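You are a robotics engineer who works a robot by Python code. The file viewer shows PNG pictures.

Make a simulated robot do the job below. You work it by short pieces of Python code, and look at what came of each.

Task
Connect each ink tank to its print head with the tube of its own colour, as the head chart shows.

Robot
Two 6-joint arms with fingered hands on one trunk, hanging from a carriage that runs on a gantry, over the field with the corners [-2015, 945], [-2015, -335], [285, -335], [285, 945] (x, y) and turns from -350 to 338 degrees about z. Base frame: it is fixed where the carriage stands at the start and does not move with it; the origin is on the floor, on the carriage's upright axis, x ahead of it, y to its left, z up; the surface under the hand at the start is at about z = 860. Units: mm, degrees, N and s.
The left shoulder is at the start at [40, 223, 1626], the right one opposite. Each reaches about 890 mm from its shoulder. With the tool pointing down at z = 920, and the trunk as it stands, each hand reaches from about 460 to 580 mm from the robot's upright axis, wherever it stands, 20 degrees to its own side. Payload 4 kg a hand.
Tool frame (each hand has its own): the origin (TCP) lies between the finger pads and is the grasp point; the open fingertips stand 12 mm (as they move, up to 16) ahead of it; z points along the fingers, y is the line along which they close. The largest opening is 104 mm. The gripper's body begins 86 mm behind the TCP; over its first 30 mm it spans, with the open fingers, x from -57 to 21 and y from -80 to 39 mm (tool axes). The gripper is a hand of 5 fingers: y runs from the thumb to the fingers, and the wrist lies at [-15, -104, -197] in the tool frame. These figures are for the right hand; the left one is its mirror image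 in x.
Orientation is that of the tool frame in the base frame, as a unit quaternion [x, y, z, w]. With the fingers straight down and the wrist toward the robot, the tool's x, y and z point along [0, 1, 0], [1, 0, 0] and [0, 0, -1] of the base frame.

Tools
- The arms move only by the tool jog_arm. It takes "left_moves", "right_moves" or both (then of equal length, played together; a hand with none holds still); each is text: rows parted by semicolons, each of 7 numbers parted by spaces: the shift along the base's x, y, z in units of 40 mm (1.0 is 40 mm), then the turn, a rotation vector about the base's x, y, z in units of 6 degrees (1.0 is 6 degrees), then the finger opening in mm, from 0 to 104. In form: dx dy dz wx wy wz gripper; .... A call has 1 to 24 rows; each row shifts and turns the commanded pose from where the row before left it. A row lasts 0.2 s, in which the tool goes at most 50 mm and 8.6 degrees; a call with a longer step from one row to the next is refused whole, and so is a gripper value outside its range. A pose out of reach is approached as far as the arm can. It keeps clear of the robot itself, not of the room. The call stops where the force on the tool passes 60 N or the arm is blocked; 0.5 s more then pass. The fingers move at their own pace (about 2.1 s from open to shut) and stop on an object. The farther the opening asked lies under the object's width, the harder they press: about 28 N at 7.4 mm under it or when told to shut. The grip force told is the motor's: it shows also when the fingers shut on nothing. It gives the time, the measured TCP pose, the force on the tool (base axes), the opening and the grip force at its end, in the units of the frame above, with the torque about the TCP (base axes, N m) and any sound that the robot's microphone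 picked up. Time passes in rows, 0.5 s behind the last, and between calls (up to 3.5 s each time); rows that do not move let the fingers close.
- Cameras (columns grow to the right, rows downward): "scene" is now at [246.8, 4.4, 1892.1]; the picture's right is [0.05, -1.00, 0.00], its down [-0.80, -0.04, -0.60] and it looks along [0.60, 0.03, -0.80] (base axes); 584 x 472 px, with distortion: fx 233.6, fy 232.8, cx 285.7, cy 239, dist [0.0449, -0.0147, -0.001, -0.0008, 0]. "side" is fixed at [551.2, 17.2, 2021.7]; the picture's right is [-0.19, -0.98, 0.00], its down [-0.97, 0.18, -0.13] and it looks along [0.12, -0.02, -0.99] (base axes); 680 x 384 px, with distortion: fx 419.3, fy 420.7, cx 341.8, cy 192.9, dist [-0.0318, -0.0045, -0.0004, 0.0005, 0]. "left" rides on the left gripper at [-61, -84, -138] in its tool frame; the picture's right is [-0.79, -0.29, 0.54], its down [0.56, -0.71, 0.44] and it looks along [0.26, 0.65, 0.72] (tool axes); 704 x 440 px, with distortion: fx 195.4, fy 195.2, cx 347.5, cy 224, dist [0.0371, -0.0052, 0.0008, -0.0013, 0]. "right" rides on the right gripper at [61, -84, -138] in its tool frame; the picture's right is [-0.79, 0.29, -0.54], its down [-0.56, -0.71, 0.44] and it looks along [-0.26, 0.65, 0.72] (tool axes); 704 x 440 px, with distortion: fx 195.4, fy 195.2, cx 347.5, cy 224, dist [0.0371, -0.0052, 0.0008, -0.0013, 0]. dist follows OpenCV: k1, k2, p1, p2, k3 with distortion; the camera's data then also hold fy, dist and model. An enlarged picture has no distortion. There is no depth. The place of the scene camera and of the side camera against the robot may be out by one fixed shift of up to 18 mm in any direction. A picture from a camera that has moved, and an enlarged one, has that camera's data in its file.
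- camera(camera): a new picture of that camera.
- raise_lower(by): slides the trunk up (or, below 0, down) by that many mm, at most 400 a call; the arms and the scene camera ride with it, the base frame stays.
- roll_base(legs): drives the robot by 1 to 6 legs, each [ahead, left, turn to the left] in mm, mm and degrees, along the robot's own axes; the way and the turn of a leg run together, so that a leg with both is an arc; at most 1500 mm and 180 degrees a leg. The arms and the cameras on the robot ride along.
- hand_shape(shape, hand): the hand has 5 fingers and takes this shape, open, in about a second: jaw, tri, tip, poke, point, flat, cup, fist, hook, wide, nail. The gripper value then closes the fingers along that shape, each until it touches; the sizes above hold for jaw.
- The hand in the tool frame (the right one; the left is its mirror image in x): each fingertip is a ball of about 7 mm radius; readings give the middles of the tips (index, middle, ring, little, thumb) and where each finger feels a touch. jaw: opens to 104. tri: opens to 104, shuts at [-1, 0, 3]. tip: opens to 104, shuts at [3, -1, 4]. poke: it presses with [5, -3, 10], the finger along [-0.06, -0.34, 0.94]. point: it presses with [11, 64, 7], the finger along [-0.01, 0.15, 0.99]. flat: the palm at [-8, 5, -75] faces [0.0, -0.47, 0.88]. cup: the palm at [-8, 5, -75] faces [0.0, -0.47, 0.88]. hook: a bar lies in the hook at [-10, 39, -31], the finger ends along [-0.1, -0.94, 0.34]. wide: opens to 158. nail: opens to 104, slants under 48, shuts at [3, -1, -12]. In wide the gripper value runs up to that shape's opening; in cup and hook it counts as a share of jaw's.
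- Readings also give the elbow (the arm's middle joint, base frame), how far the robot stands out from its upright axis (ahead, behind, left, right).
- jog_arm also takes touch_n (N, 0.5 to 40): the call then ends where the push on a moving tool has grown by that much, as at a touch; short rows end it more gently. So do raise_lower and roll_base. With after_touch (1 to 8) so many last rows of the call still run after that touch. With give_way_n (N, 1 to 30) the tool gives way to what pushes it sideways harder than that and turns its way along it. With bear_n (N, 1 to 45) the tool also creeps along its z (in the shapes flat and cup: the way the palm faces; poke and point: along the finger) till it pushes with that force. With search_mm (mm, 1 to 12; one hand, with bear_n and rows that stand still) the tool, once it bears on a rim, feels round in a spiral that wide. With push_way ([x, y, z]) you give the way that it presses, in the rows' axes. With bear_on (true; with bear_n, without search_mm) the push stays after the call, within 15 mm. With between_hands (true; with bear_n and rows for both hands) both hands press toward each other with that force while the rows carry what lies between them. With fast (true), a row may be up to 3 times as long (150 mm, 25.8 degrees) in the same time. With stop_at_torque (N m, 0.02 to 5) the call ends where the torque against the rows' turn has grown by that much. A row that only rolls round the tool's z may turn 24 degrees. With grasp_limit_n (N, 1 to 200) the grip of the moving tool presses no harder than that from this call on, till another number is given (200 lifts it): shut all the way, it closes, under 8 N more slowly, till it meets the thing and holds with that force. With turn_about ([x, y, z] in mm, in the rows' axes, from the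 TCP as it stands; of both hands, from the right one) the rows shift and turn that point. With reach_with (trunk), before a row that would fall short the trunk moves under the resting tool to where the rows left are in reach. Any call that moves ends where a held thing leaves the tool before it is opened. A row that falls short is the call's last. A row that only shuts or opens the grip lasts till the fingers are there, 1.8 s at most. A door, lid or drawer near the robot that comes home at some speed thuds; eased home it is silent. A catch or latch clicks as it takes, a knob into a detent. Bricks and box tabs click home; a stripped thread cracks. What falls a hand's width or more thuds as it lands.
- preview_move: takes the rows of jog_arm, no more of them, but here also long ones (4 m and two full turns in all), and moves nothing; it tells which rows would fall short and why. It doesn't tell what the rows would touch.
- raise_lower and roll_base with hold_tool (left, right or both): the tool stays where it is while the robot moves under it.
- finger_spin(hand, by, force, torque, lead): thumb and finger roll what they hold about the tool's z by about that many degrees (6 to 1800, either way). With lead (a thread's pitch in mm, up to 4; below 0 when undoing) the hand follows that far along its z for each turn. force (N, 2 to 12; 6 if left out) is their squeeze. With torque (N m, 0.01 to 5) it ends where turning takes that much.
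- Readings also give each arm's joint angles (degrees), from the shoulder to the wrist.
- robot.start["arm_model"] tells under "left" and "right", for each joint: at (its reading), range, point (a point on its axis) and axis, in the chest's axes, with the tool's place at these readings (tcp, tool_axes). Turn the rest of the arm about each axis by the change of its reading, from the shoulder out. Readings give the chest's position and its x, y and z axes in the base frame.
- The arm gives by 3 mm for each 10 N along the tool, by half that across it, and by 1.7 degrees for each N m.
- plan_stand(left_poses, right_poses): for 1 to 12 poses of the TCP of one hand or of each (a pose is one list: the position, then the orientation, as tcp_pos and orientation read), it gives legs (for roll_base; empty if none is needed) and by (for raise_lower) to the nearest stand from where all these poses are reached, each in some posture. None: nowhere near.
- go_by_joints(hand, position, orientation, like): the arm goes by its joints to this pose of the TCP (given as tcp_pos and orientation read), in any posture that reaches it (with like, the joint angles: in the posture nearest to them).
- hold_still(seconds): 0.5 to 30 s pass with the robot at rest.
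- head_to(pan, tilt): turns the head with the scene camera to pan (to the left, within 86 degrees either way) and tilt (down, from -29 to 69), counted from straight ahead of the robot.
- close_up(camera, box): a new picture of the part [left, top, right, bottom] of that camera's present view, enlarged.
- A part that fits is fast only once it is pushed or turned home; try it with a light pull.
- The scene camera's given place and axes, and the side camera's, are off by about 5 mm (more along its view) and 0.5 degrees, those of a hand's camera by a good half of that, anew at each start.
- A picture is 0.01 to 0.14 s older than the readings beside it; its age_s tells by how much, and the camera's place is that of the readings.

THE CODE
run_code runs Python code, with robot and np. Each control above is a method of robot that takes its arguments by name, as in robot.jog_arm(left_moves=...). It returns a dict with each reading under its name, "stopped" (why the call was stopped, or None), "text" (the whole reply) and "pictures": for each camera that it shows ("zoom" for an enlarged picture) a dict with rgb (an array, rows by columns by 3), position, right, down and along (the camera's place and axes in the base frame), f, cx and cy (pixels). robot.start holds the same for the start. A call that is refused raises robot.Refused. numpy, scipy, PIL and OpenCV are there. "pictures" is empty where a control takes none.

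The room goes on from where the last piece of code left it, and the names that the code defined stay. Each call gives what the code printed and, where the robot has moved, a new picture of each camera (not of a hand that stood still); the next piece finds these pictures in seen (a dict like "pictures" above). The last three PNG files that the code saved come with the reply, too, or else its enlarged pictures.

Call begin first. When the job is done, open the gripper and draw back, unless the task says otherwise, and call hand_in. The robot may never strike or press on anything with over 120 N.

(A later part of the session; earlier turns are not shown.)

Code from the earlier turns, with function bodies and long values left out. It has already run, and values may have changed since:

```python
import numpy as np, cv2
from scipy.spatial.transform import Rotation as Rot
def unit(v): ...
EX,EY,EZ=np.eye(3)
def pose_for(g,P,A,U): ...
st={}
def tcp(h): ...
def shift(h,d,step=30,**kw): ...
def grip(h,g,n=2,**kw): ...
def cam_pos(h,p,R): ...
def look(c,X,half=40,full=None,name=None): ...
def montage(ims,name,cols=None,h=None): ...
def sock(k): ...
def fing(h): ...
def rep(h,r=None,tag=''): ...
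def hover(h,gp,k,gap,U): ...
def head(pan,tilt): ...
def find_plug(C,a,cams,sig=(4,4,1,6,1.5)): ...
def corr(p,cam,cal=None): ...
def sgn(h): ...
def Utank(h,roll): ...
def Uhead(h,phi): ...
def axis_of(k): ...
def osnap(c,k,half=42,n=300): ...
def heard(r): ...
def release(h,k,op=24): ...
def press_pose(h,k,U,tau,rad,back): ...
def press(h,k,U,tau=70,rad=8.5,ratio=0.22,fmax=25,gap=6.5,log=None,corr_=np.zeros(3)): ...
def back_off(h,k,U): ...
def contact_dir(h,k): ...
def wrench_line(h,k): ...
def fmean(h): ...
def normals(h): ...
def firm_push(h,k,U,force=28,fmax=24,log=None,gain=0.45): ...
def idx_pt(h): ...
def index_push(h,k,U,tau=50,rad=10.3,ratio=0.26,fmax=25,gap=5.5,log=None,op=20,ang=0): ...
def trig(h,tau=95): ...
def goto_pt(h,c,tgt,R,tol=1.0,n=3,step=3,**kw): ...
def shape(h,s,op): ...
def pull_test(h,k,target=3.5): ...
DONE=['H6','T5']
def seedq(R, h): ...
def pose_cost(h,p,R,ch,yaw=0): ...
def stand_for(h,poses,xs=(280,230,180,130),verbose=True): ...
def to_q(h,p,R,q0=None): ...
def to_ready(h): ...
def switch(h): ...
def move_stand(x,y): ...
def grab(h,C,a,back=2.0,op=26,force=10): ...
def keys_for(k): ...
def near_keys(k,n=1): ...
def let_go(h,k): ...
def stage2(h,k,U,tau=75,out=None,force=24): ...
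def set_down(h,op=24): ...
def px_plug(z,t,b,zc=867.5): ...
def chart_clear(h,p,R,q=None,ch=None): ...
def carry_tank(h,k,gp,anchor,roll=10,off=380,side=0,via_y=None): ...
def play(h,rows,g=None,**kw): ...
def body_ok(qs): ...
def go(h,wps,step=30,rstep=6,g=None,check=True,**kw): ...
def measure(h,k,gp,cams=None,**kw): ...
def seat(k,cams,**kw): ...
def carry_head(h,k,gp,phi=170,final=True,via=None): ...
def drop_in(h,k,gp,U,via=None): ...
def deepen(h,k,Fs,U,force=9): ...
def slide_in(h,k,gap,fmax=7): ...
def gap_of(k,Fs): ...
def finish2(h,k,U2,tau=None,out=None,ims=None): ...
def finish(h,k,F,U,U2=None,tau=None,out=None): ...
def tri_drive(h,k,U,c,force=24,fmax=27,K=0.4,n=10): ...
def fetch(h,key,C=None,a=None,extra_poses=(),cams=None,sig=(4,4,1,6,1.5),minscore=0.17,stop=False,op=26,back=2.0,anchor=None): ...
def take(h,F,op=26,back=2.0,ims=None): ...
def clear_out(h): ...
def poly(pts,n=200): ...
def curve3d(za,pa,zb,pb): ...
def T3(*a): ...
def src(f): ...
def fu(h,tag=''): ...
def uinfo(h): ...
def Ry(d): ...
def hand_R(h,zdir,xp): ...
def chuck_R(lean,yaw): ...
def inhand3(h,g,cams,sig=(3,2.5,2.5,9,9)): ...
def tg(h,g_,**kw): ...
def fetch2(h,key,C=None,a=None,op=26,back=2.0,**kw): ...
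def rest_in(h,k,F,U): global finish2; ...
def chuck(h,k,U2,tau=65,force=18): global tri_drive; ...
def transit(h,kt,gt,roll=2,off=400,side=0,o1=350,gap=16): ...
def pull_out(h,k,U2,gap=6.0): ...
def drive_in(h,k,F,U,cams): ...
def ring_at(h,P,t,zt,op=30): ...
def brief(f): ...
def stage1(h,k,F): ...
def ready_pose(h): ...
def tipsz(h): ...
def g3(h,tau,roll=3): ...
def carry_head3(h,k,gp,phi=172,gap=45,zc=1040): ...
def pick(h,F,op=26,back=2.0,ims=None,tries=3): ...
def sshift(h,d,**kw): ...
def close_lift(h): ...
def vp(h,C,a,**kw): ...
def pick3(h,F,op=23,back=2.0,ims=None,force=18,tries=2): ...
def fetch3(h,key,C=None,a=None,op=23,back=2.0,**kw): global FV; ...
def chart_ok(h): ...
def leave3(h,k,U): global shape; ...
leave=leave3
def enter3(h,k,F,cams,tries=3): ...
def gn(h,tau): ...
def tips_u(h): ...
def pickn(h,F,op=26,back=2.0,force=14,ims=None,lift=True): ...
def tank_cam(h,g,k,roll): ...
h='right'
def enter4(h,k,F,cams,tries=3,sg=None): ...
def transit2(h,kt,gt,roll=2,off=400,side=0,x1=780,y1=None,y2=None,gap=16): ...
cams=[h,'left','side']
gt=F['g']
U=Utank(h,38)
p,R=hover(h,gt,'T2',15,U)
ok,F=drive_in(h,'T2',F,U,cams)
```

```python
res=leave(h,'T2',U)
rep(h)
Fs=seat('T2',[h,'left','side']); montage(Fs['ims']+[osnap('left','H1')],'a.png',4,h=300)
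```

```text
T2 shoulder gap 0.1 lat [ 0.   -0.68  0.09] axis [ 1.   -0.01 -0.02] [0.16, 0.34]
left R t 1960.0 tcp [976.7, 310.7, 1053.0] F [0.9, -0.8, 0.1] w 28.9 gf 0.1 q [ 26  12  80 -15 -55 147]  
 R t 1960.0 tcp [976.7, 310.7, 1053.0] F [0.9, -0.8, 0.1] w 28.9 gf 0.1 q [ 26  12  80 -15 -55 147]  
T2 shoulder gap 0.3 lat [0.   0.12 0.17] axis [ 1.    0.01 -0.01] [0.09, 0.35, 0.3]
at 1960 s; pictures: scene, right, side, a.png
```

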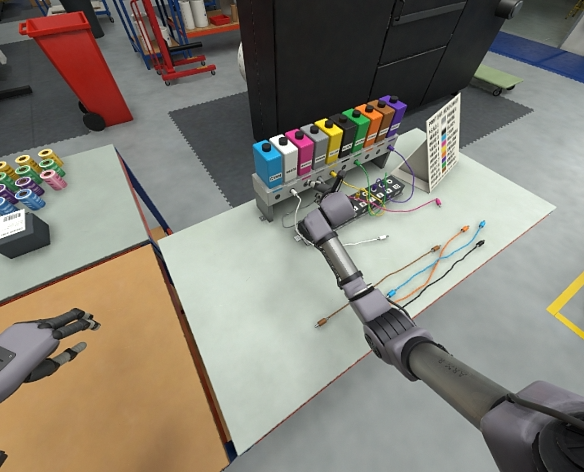

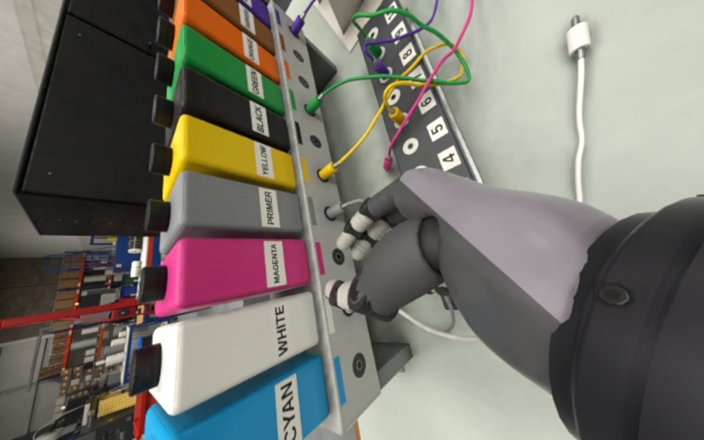

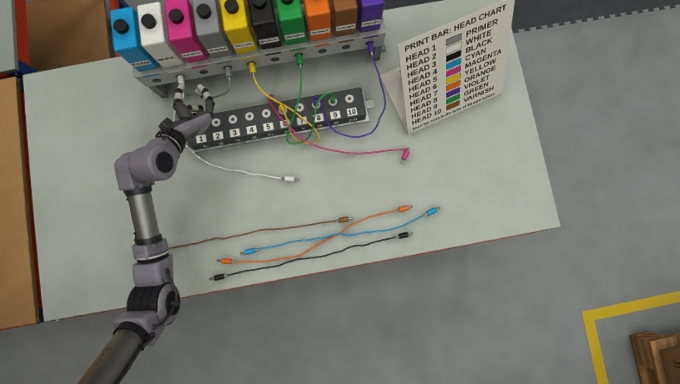

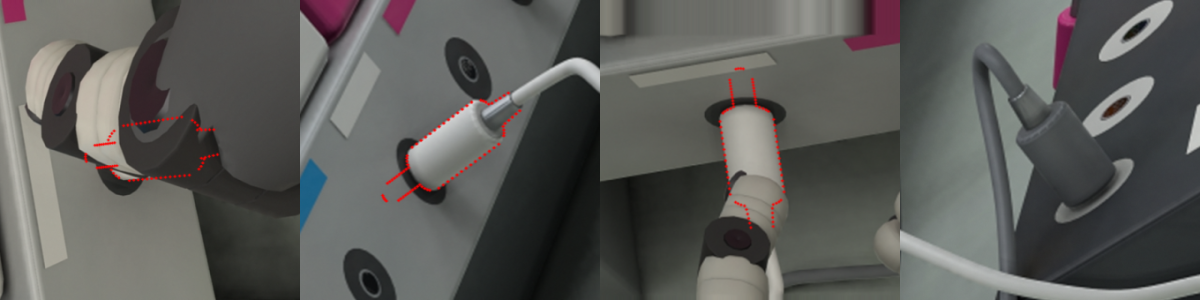

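```python
clear_out(h); rep(h)
z=robot.camera(camera='side')['pictures']['side']
C,a=px_plug(z,(300,180),(282,178)); print(C,a)
Fw=find_plug(C,a,['side','scene']) if True else None
print(Fw['C'],Fw['a'],Fw['score']); montage(Fw['ims'],'a.png',2,h=300)
```

```text
obs R t 1964.7 tcp [789.9, 518.4, 1083.8] F [0.7, 0.0, -0.1] w 28.9 gf 0.1 q [ 14  21 125  42 -89  49]  
 R t 1964.7 tcp [789.9, 518.4, 1083.8] F [0.7, 0.0, -0.1] w 28.9 gf 0.1 q [ 14  21 125  42 -89  49]  
[761.48 123.63 867.5 ] [-0.29 -0.96  0.  ]
plug [753.45 129.04 867.21] dir -104.6 pitch -0.0 score [0.5, 0.09] off [0.06 0.34]
[753.45 129.04 867.21] [-0.25 -0.97 -0.  ] [0.5, 0.09]
at 1965 s; pictures: scene, right, side, a.png
```

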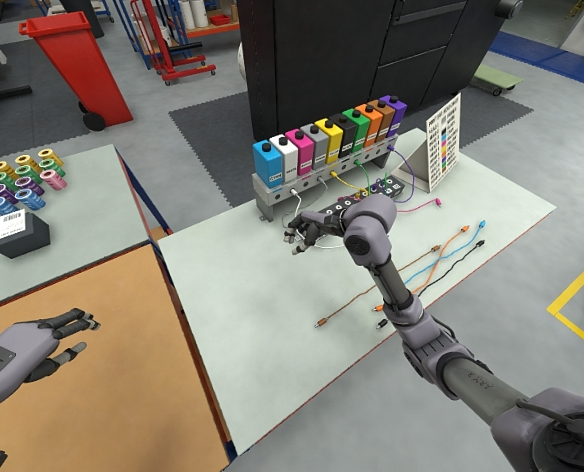

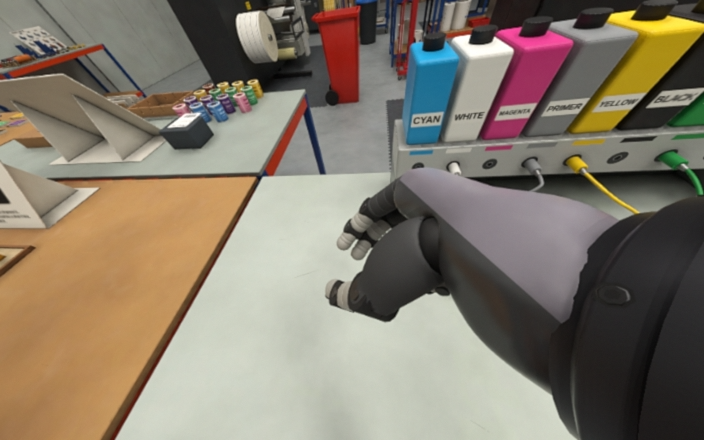

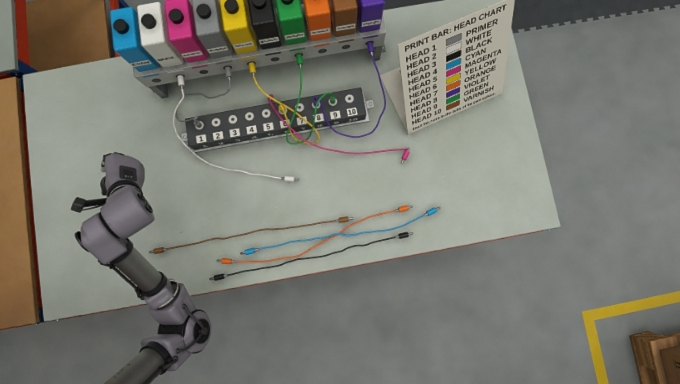

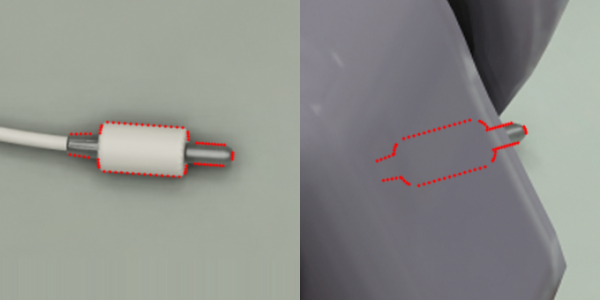

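```python
h='left'
shape(h,'nail',26)
FV=None
FV=fetch(h,'whiteR',C=Fw['C'],a=Fw['a'],stop=True,op=26)[0]
print(FV['C'],FV['a'],FV['score']); rep(h); montage(FV['ims'],'a.png',3,h=300)
```

```text
obs R t 1971.9 tcp [798.6, 521.0, 1122.8] F [0.0, 0.3, -0.2] w 28.9 gf 0.1 q [ 14  33 126  67 -71 -27]  
stand 1.2 280 -62 [[0, 5, 104, 30, -70, 9], [4, 17, 113, 39, -79, 19], [9, 21, 122, 43, -89, 29]]
obs L t 1977.4 tcp [788.6, 987.7, 1085.3] F [-0.8, 0.7, 0.0] w 26.9 gf 0.1 q [ 12  25 126  44 -88  51]  
rolled [283.7, -65.8, 1347.6] [280.7, -66.4, -0.1] None []
plug [752.13 128.78 866.95] dir -104.5 pitch -0.2 score [0.55, 0.58] off [ 0.52 -0.94]
STOPPED after view
[752.13 128.78 866.95] [-0.25 -0.97 -0.  ] [0.55, 0.58]
 L t 1983.9 tcp [767.6, 174.7, 940.5] F [0.1, 0.1, -0.9] w 26.9 gf 0.0 q [  3  18 114  40 -78  19]
at 1984 s; pictures: scene, right, left, side, a.png
```

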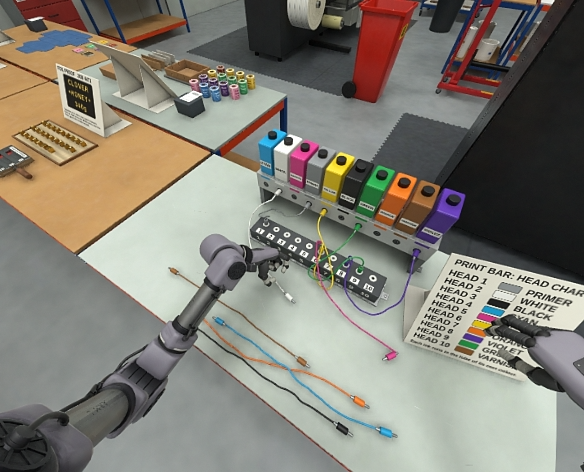

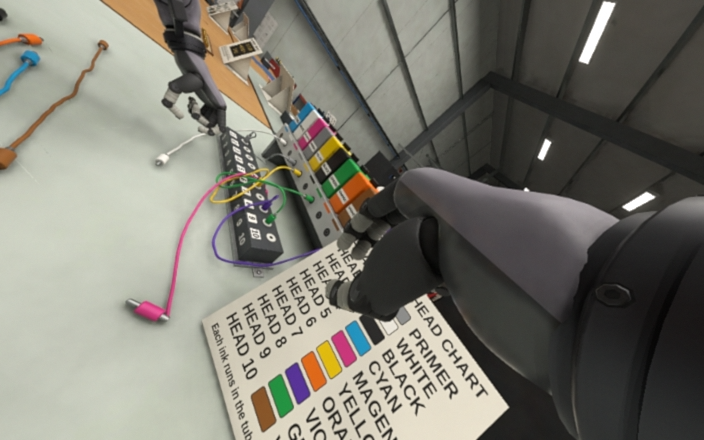

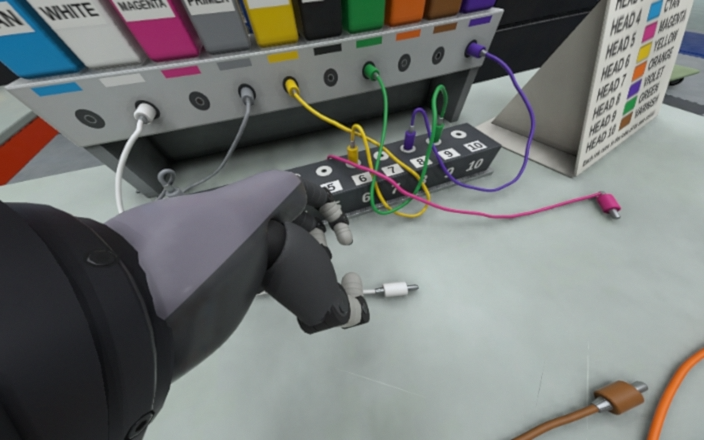

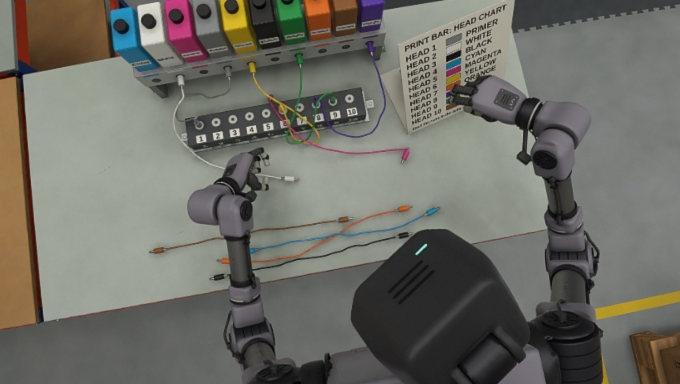

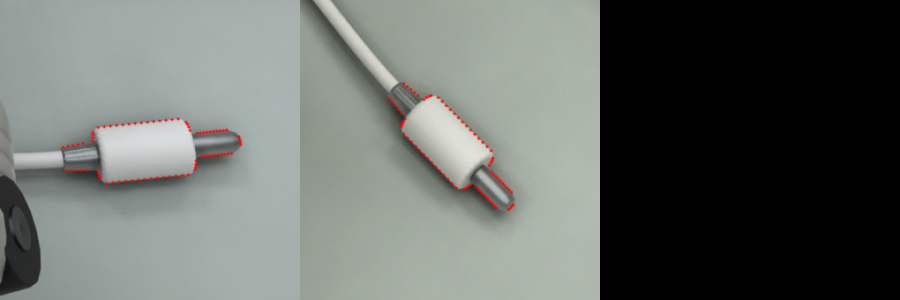

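```python
gp,ims=pickn(h,FV,ims=FV['ims'],force=22)
assert gp is not None
k='H2'
for phi in (140,150,160,170):
    U=Uhead(h,phi); S=sock(k)
    poses=[hover(h,gp,k,-10,U),pose_for(gp,[890,S[1],1040],-EZ,U),pose_for(trig(h,70),S+[0,0,25],-EZ,Uhead(h,160))]
    print(phi,stand_for(h,poses,xs=(280,)), cam_pos(h,*poses[0]))
```

```text
down L t 1988.5 tcp [751.7, 128.6, 855.8] F [-0.8, -0.3, 0.8] w 26.8 gf 0.1 q [ -1   6 105  31 -70   9] touch row 11 
  pinch-C [-0.89  0.85  1.81]
  w 26.8 gf 0.1 idx [-8.2, 19.1, -12.4] thumb [0.2, -20.8, -12.6] touch None 
  tips z idx 868.8 mid 890.7 th 867.9 F [-1.7, -0.3, 2.8] touch [False, False, False, False, True] w 26.8 gf 0.0
  tips z idx 868.3 mid 899.5 th 868.6 F [0.2, -0.3, 3.1] touch [True, False, False, False, True] w 10.5 gf 5.2
  w 7.9 gf 9.7 idx [-7.3, 9.8, -11.8] thumb [0.6, -15.5, -13.0] touch [[-5.3, 3.6, -11.9], [0.4, -10.8, -10.2]] []
inhand dC(a,lat,u) [ 1.83 -0.83 -1.  ] yaw,pitch [-7.68  4.85] score [0.43, 0.41] off [-1.12 -0.47]
  plug beyond tips 0.7
stand 10.6 283 -67 [[11, 9, 81, 22, -10, -71], [5, 13, 105, 8, -27, -53], [37, 20, 68, 49, -80, -82]]
140 (np.float64(283.2), np.float64(-66.8)) [778.22 258.82 908.92]
stand 5.0 280 9 [[11, 5, 87, 43, -19, -95], [6, 6, 110, 22, -34, -73], [35, 11, 75, 40, -81, -77]]
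150 (280, 8.558522852166504) [774.21 286.36 908.92]
stand 1.6 283 -67 [[13, 24, 81, 87, -27, -123], [4, 30, 106, 58, -28, -84], [37, 20, 68, 49, -80, -82]]
160 (np.float64(283.2), np.float64(-66.8)) [775.03 314.19 908.92]
stand 0.7 280 6 [[15, 19, 81, 86, -36, -127], [7, 24, 107, 65, -38, -94], [35, 12, 74, 40, -81, -77]]
170 (280, 5.824909400680497) [780.68 341.44 908.92]
at 1993 s; pictures: scene, left, side, a.png
```

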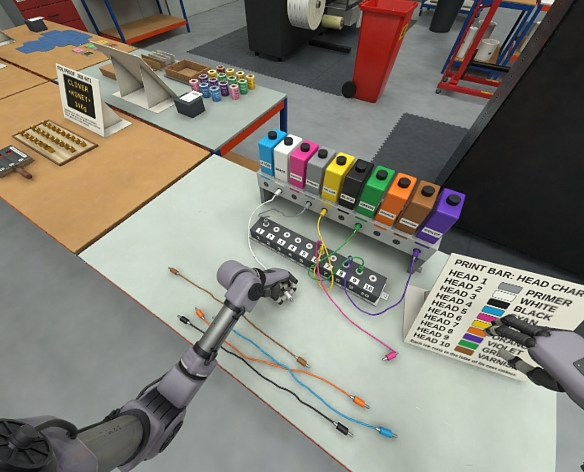

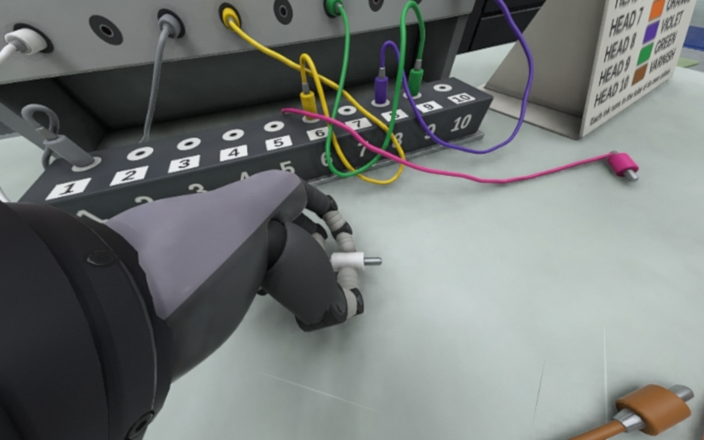

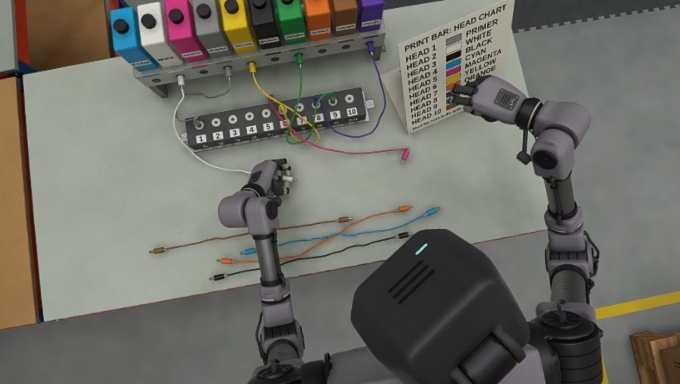

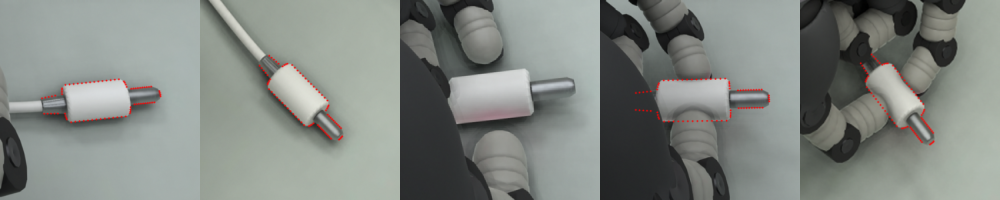

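```python
U=carry_head3(h,'H2',gp,phi=162,gap=40)
fing(h)
r=go(h,[hover(h,gp,'H2',20,U)],step=3,touch_n=2); rep(h,tag='hover'); fing(h)
F=measure(h,'H2',gp,cams=[h,'right','side'],sig=(2,1.2,0.8,1.5,8))
z1=look('right',sock('H2')+[0,10,40],85,name='b.png'); z2=look('scene',sock('H2')+[0,10,40],85,name='c.png')
montage(F['ims'],'a.png',3,h=360)
```

```text
stand 1.1 283 -67 [[14, 25, 80, 91, -30, -126], [37, 20, 68, 49, -80, -82], [5, 32, 106, 64, -29, -87]]
  tips z idx 1033.0 mid 1065.7 th 1032.2 F [0.5, -0.8, 0.2] touch [True, False, False, False, True] w 7.8 gf 9.7
above L t 2004.9 tcp [945.0, 297.8, 980.8] F [-0.2, 0.1, -0.3] w 7.8 gf 9.7 q [  13   26   89   78  -30 -110]  
  tips z idx 982.8 mid 1011.9 th 981.2 F [-0.2, 0.1, -0.3] touch [True, False, False, False, True] w 7.8 gf 9.7
  w 7.8 gf 9.7 idx [-6.9, 8.6, -11.8] thumb [0.2, -14.8, -13.0] touch [[-5.5, 4.6, -11.8], [-0.6, -10.2, -10.6]] []
hover L t 2006.8 tcp [945.1, 299.1, 964.0] F [0.1, -0.3, -0.5] w 7.6 gf 10.0 q [  13   26   85   83  -30 -116]  
  w 7.6 gf 10.0 idx [-7.0, 9.3, -10.8] thumb [-0.8, -13.8, -14.2] touch [[-4.7, 4.8, -10.3], [-1.7, -9.2, -10.0]] []
[('left', [0.4, 1.4, -0.7], ['H2', 'H3', 'H4']), ('right', [-0.3, -1.1, -2.8], ['H2', 'H3', 'H4']), ('side', [-0.0, -0.0, -0.0], ['H3', 'H4'])]
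meas lat [ 1.15 -1.46  0.  ] gap 22.6 axis [-0.04 -0.08 -1.  ] ang 5.3 score [0.31, 0.33, 0.07] | inhand [ 1.42  1.94 -2.62] [-3.87  8.45]
at 2007 s; pictures: scene, left, side, b.png, c.png, a.png
```

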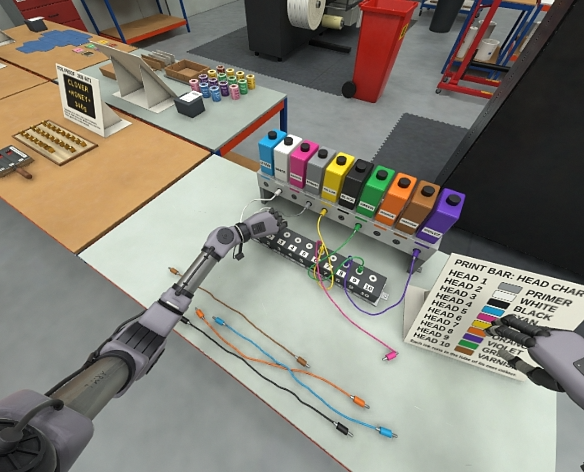

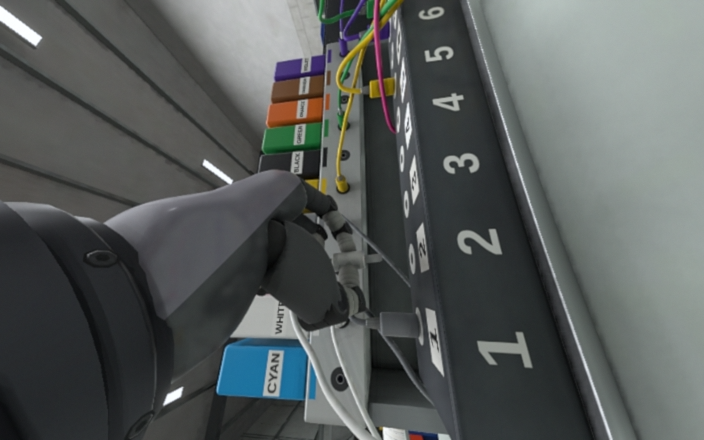

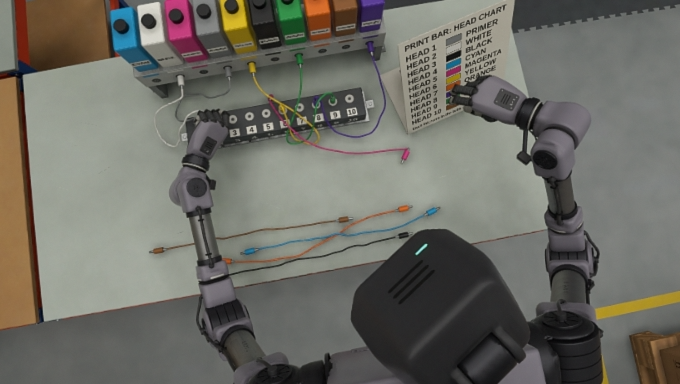

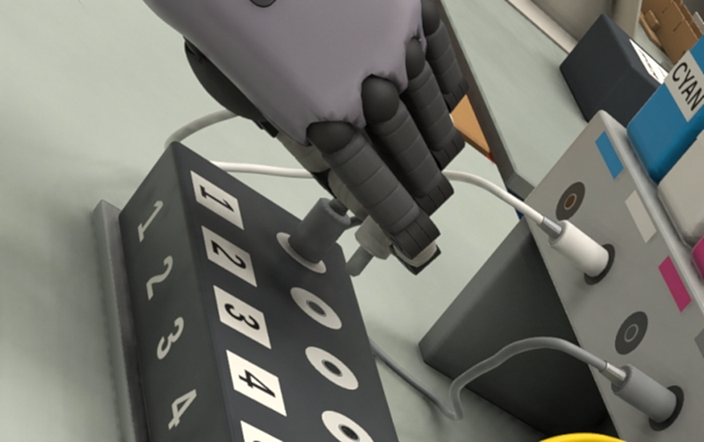

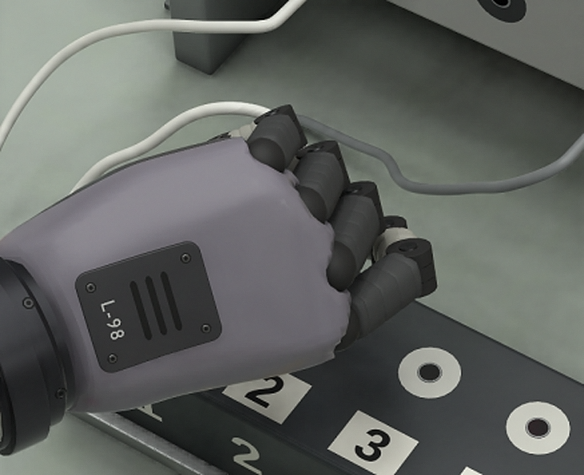

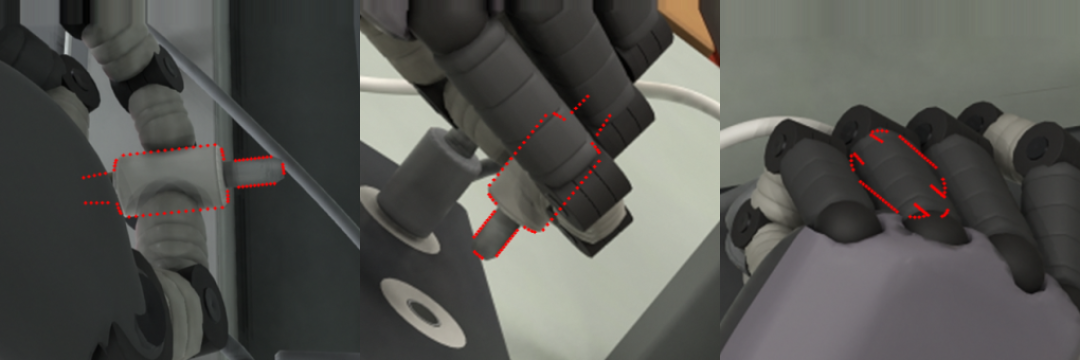

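```python
cams=[h,'right']
F=measure(h,'H2',F['g'],cams=cams,sig=(2,1.2,0.8,1.5,6))
F,dd=enter4(h,'H2',F,cams); print(dd); fing(h)
```

```text
[('left', [0.4, 1.4, -0.7], ['H2', 'H3', 'H4']), ('right', [-0.3, -1.1, -2.8], ['H2', 'H3', 'H4'])]
meas lat [ 1.34 -1.48  0.  ] gap 22.6 axis [-0.03 -0.08 -1.  ] ang 5.1 score [0.31, 0.33] | inhand [ 1.4   1.85 -2.48] [-3.52  7.77]
[('left', [0.1, -0.2, 0.5], ['H2', 'H3', 'H4']), ('right', [-0.2, -1.1, -2.8], ['H2', 'H3', 'H4'])]
meas lat [-0.31  0.46  0.  ] gap 9.4 axis [ 0.03  0.02 -1.  ] ang 2.4 score [0.34, 0.13] | inhand [ 1.05 -1.47 -2.11] [-4.4   5.49]
[('left', [0.3, 1.4, 0.6], ['H2']), ('right', [-0.2, -1.1, -2.7], ['H2', 'H3', 'H4'])]
meas lat [0.22 0.34 0.  ] gap 4.3 axis [-0.01  0.   -1.  ] ang 0.7 score [0.3, 0.11] | inhand [ 1.41  0.6  -0.95] [-4.38  6.08]
entry 3.2 L t 2012.2 tcp [944.9, 297.5, 937.5] F [0.0, 0.1, 1.0] w 7.2 gf 10.3 q [  13   24   82   84  -30 -122] touch row 11 
[('left', [0.0, 0.0, 0.0], []), ('right', [-0.2, -1.1, -2.7], ['H2', 'H3', 'H4'])]
meas lat [-0.05 -0.61  0.  ] gap -4.0 axis [-0.03 -0.06 -1.  ] ang 3.7 score [0.3, 0.14] | inhand [ 1.7  -1.35 -2.76] [-1.57  8.26]
3.6159856262219137
  w 7.2 gf 10.3 idx [-6.8, 7.1, -11.9] thumb [0.4, -14.2, -12.4] touch [[-4.0, 4.4, -9.8], [-1.4, -8.3, -10.5]] []
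at 2012 s; pictures: scene, left, side, a.png
```

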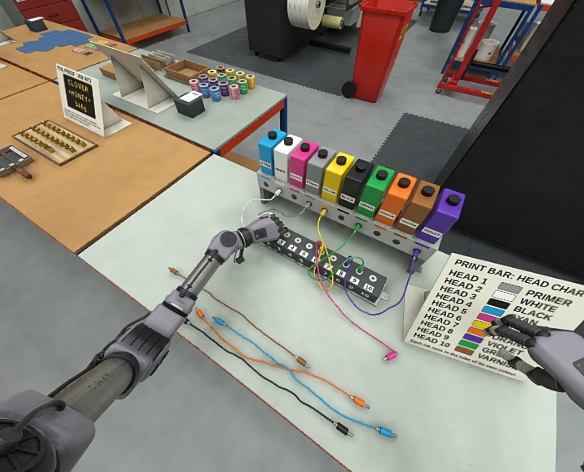

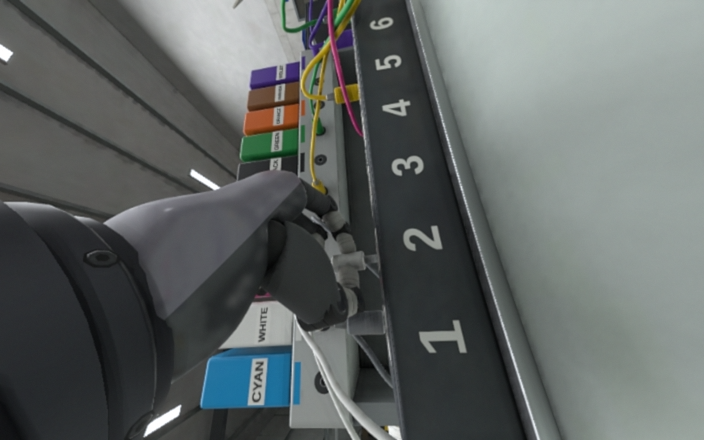

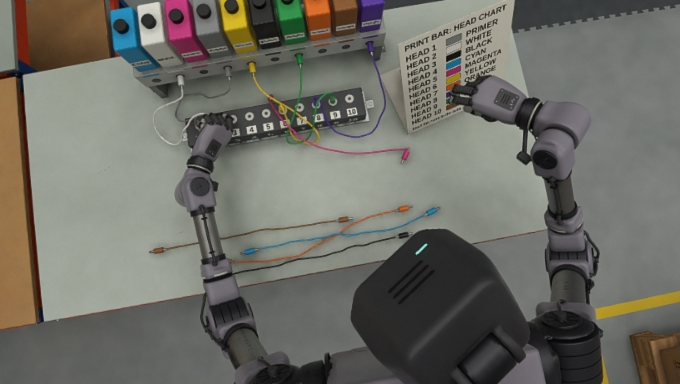

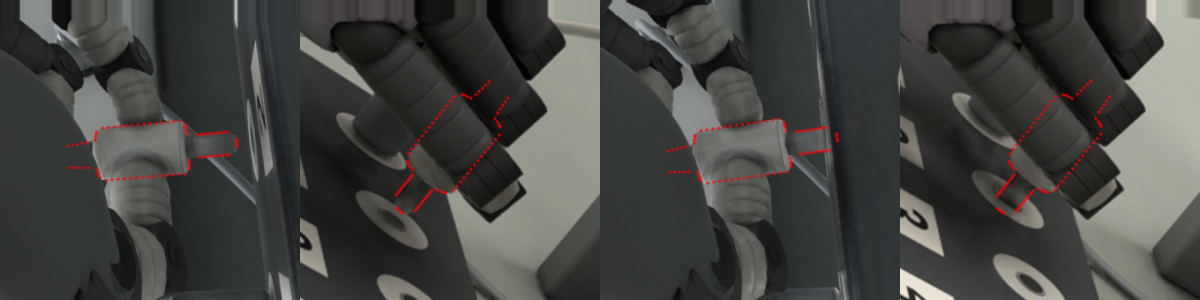

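```python
def to_catch(h,k,U,dd,cams,op=22):
    p0=tcp(h)[0]; slide_in(h,k,-dd,fmax=5.5)
    depth=(p0-tcp(h)[0])[2]+dd; print('depth %.1f'%depth); rep(h); fing(h)
    if depth<7.5:
        montage([osnap(c,k) for c in cams],'a.png',3,h=360); raise RuntimeError('shallow')
    shift(h,[0,0,1.5],step=1)
    grip(h,op,3); rep(h,tag='open')
    r=shift(h,U*6+[0,0,12],step=3,touch_n=3); rep(h)
    if not r['stopped']: r=shift(h,U*16+[0,0,12],step=4,touch_n=3); rep(h)
    Fs=seat(k,cams); montage(Fs['ims'],'a.png',3,h=360); return Fs
Fs=to_catch(h,'H2',U,dd,cams)
```

```text
in ['3.6:0.2N', '5.3:4.3N', '5.7:6.2N']
depth 5.7
 L t 2014.3 tcp [945.3, 298.0, 935.4] F [0.5, -0.2, 6.2] w 7.1 gf 22.0 q [  14   24   81   84  -30 -123]  
  w 7.1 gf 22.0 idx [-6.8, 7.1, -11.9] thumb [0.4, -13.9, -12.9] touch [[-3.3, 4.3, -7.1], [-1.8, -9.3, -9.2]] []
Traceback (most recent call last):
  File "code228", line 11, in <module>
    Fs=to_catch(h,'H2',U,dd,cams)
  File "code228", line 5, in to_catch
    montage([osnap(c,k) for c in cams],'a.png',3,h=360); raise RuntimeError('shallow')
                                                         ^^^^^^^^^^^^^^^^^^^^^^^^^^^^^
RuntimeError: shallow
at 2014 s; pictures: scene, side, a.png
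```

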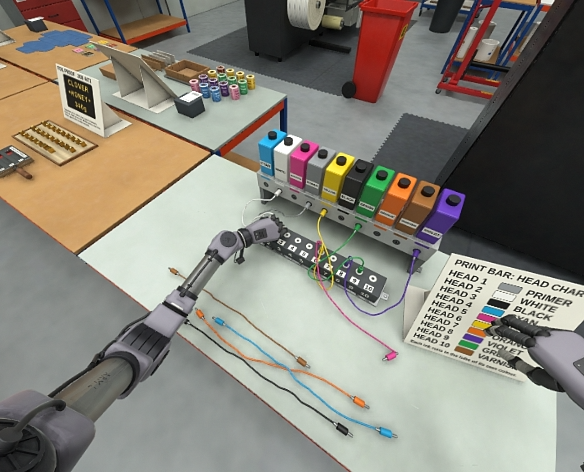

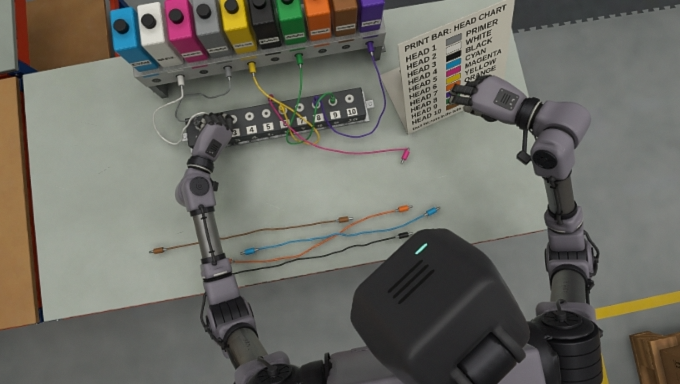

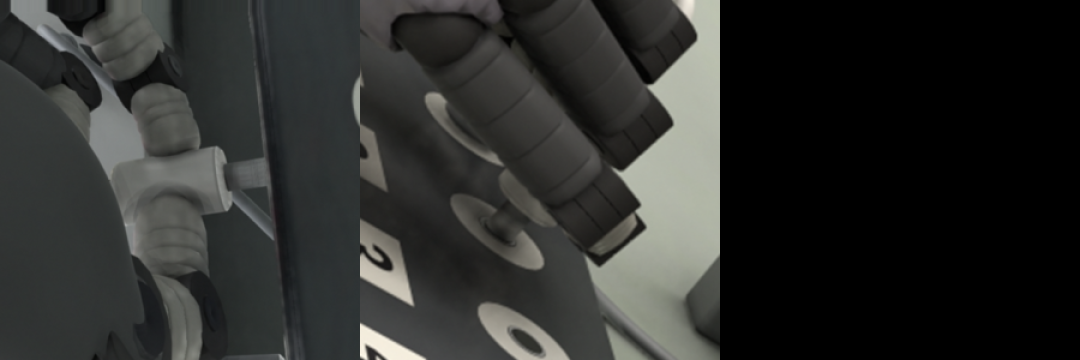

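```python
print('M',wrench_line(h,'H2').round(), st['left_torque'])
F2=measure(h,'H2',F['g'],cams=cams,sig=(2,1.2,2,3,9)); ims=list(F2['ims'])
shift(h,[0,0,1.5],step=1); rep(h); fing(h)
F3=measure(h,'H2',F2['g'],cams=cams,sig=(2,1.2,2,3,9)); ims+=F3['ims']
montage(ims,'a.png',4,h=340)
z1=look('scene',sock('H2')+[0,10,30],70,name='b.png')
```

```text
M [30. 20.  0.] [0.01, 0.08, 0.03]
[('left', [0.0, 0.0, 0.0], []), ('right', [-0.2, -1.1, -2.7], ['H2', 'H3', 'H4'])]
meas lat [-0.33 -0.52  0.  ] gap -4.6 axis [-0.1  -0.06 -0.99] ang 6.6 score [0.29, 0.11] | inhand [ 0.44 -0.58 -3.83] [-2.44 12.15]
 L t 2014.8 tcp [945.3, 298.0, 935.1] F [-1.1, 0.2, 5.1] w 7.1 gf 21.9 q [  14   24   81   84  -30 -123]  
  w 7.1 gf 21.9 idx [-6.8, 7.1, -11.9] thumb [1.2, -13.7, -13.8] touch [[-2.5, 3.9, -7.3], [-2.1, -9.6, -8.6]] []
[('left', [0.0, 0.0, 0.0], []), ('right', [-0.2, -1.1, -2.7], ['H2', 'H3', 'H4'])]
meas lat [-1.31 -0.32  0.  ] gap -4.2 axis [-0.17 -0.04 -0.98] ang 10.3 score [0.3, 0.09] | inhand [ 0.15  0.02 -4.77] [-4.83 15.86]
at 2015 s; pictures: scene, side, a.png, b.png
```

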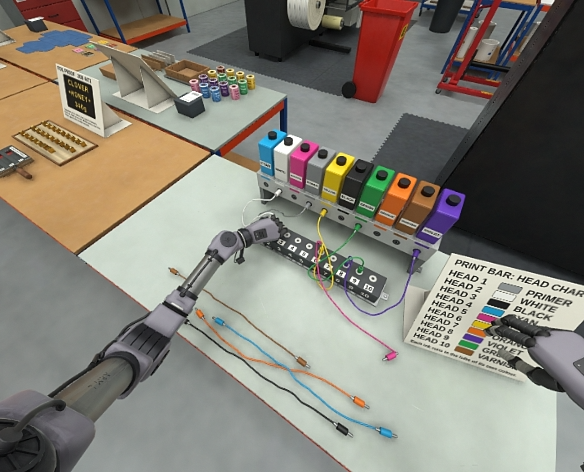

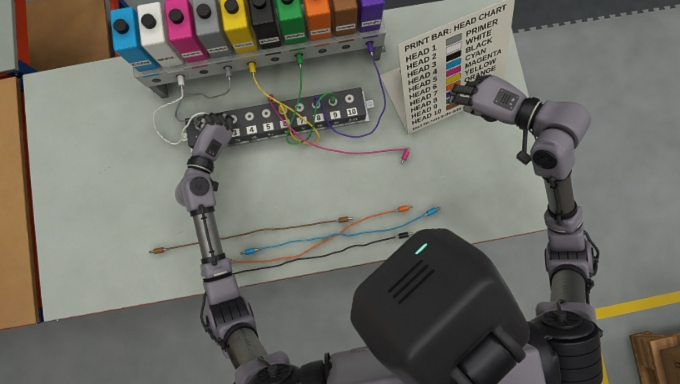

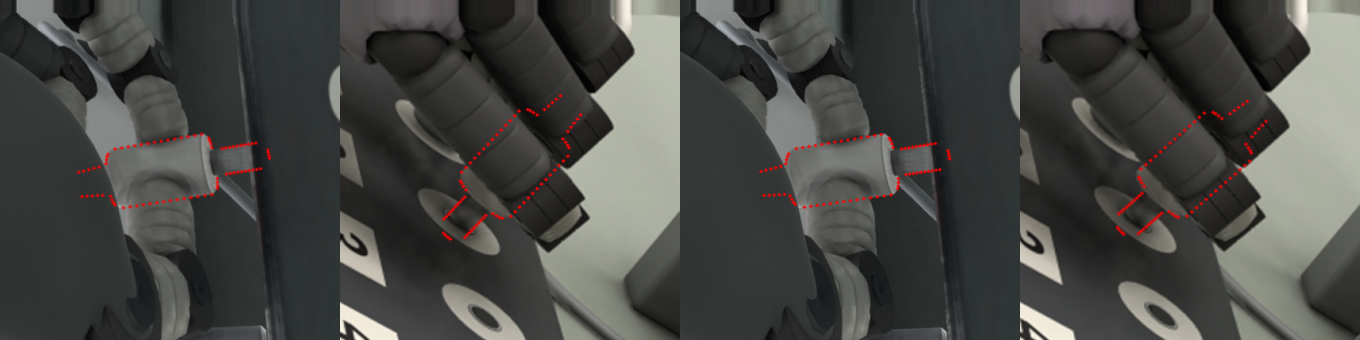

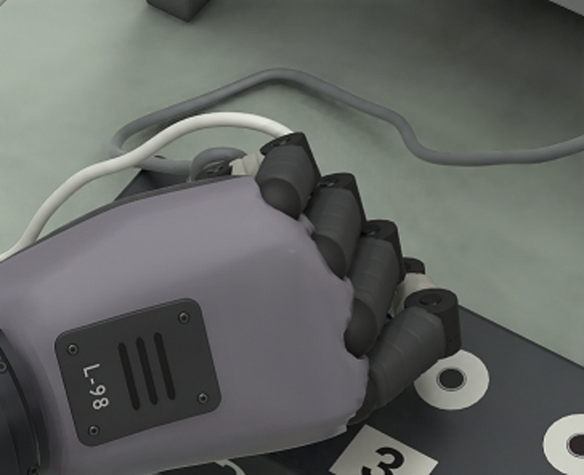

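```python
tg(h,0,grasp_limit_n=13); fing(h)
def pivot(h,P,w_deg,d=(0,0,0),n=4,**kw):
    p,R=tcp(h); wps=[]
    for i in range(1,n+1):
        Rr=Rot.from_rotvec(np.radians(np.array(w_deg,float))*i/n).as_matrix()
        wps.append((P+Rr@(p-P)+np.array(d,float)*i/n,Rr@R))
    return go(h,wps,step=3,rstep=2.5,**kw)
a=unit([-0.13,-0.05,-0.99]); w=np.degrees(np.cross(a,-EZ))
r=pivot(h,sock('H2')+[0,0,-2],w,d=(0,0,0.8)); rep(h); fing(h)
p,R=tcp(h); gm=tuple(0.5*(x+y) for x,y in zip(F2['g'],F3['g']))
F4=measure(h,'H2',gm,cams=cams,sig=(2,1.2,2,3,7)); montage(F4['ims'],'a.png',2,h=400)
```

```text
w 7.0 gf 13.2 idx [-6.8, 7.1, -11.9] thumb [1.3, -14.4, -13.0] touch [[-3.8, 4.4, -9.1], [-1.2, -9.4, -10.5]] []
 L t 2016.8 tcp [941.6, 297.8, 936.1] F [0.2, 0.5, 3.3] w 7.0 gf 12.8 q [  12   25   80  102  -27 -144]  
  w 7.0 gf 12.8 idx [-6.8, 7.1, -11.9] thumb [0.2, -14.1, -13.2] touch [[-4.0, 4.1, -8.7], [-0.8, -9.4, -9.9]] []
[('left', [0.0, 0.0, 0.0], []), ('right', [-0.2, -1.1, -2.7], ['H2', 'H3', 'H4'])]
meas lat [-1.7  -1.19  0.  ] gap -6.0 axis [-0.   -0.04 -1.  ] ang 2.5 score [0.16, 0.07] | inhand [ 0.97  0.03 -3.23] [-1.1  14.16]
at 2017 s; pictures: scene, left, side, a.png
```

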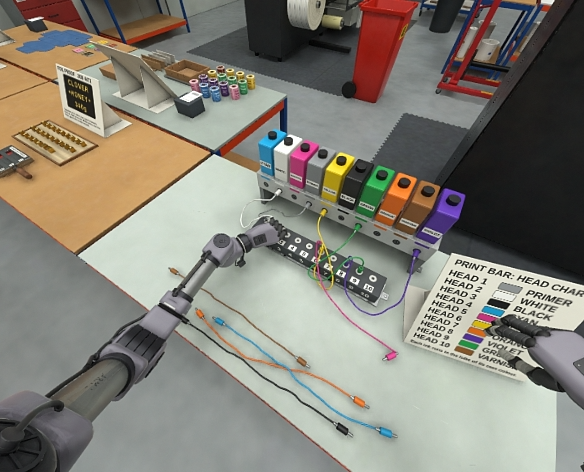

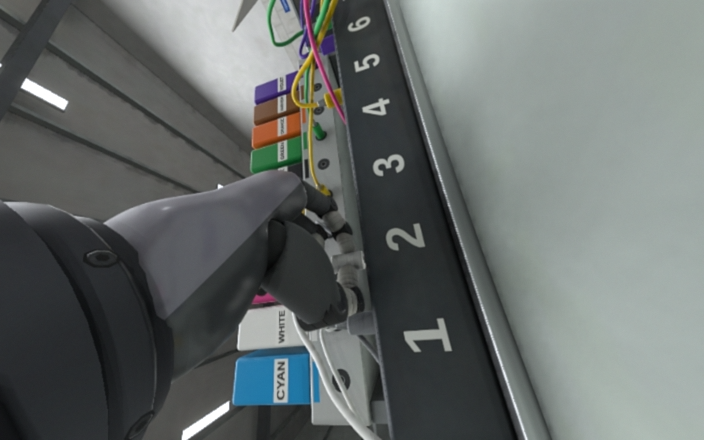

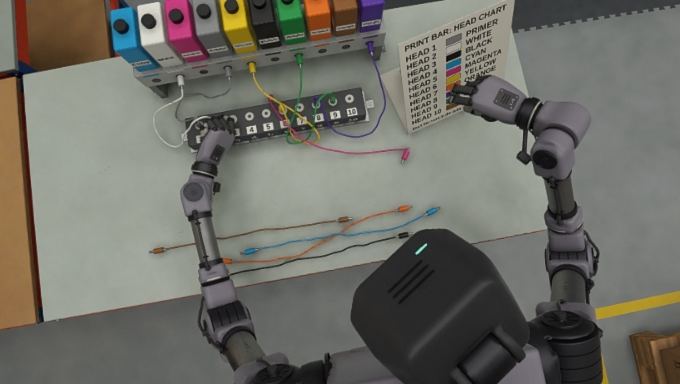

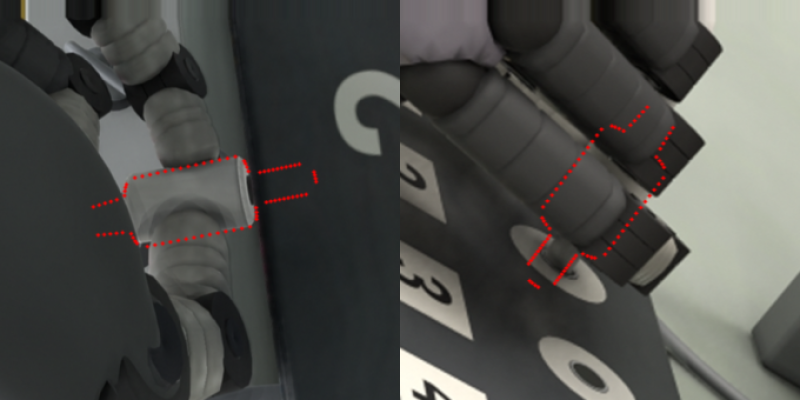

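```python
print(cam_pos(h,*tcp(h)))
for i in range(5):
    shift(h,[0,0,-1.2],step=0.6); p,R=tcp(h)
    print(p.round(1),st[h+'_force'],wrench_line(h,'H2').round(),st[h+'_grip_force'])
    if st[h+'_force'][2]>6.5: break
fing(h)
montage([osnap(h,'H2'),osnap('right','H2')],'a.png',2,h=400)
```

```text
[775.57 322.69 895.64]
[941.5 297.6 936. ] [1.0, 0.8, 3.5] [-33.   8.   0.] 12.5
[941.2 296.7 935.4] [1.2, 0.3, 4.0] [-3. 69.  0.] 13.1
[942.3 296.9 933.4] [-0.8, -0.2, 4.1] [-10. -44.   0.] 12.9
[941.6 297.1 932.7] [-1.0, 0.3, 5.4] [-28.  -5.   0.] 13.2
[941.7 297.6 932.5] [-0.6, -0.8, 5.9] [ 30. -11.   0.] 13.3
  w 7.2 gf 13.3 idx [-6.8, 7.1, -11.9] thumb [0.2, -14.1, -13.2] touch [[-4.7, 3.5, -9.4], [-0.8, -9.3, -10.4]] []
at 2021 s; pictures: scene, left, side, a.png
```

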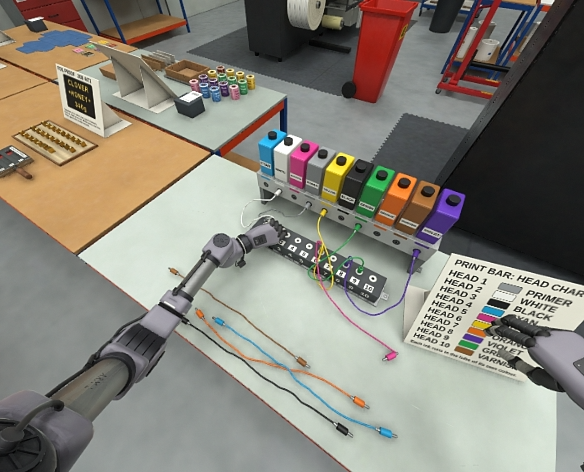

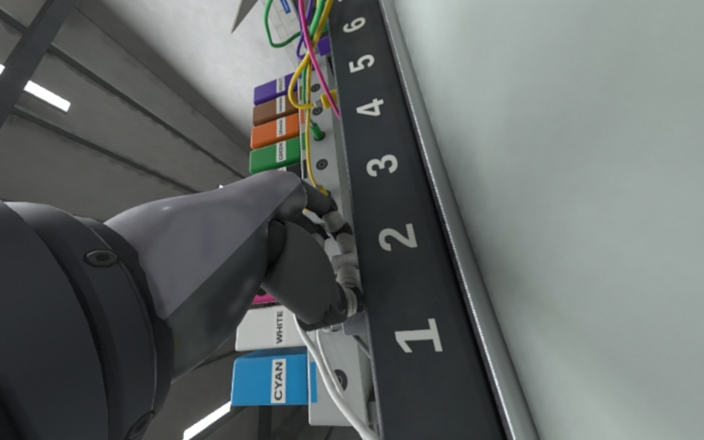

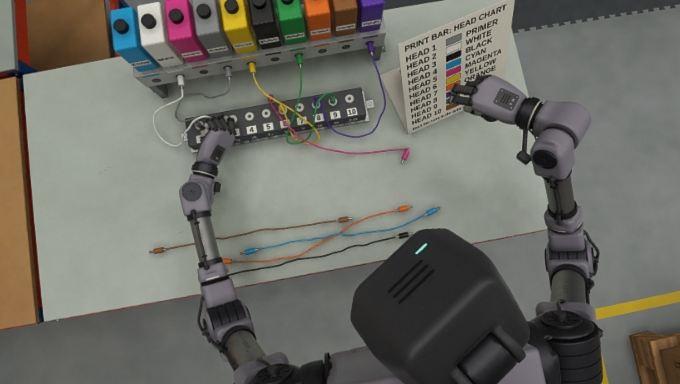

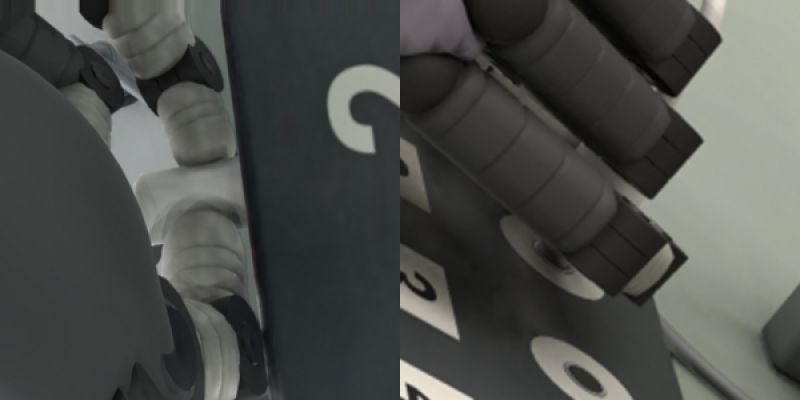

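```python
def release(h,k,U,cams,op=22):
    shift(h,[0,0,1.5],step=1)
    grip(h,op,3); rep(h,tag='open')
    r=shift(h,U*6+[0,0,12],step=3,touch_n=3); rep(h)
    if not r['stopped']: r=shift(h,U*16+[0,0,12],step=4,touch_n=3); rep(h)
    Fs=seat(k,cams); montage(Fs['ims'],'a.png',3,h=360); return Fs
Fs=release(h,'H2',U,cams)
```

```text
open L t 2023.5 tcp [941.5, 298.8, 931.4] F [0.1, -0.2, -0.8] w 23.2 gf 0.0 q [  12   25   78  104  -27 -147]  
 L t 2024.9 tcp [936.1, 295.0, 943.4] F [-0.9, -0.6, 1.0] w 23.1 gf 0.1 q [  11   26   82  100  -26 -141]  
 L t 2026.4 tcp [921.0, 290.2, 955.8] F [-0.4, 0.0, -0.4] w 23.1 gf 0.2 q [   7   26   89   93  -24 -133]  
H2 shoulder gap 5.9 lat [-0.46  1.24  0.  ] axis [ 0.02 -0.02 -1.  ] [0.45, 0.24]
at 2026 s; pictures: scene, left, side, a.png
```

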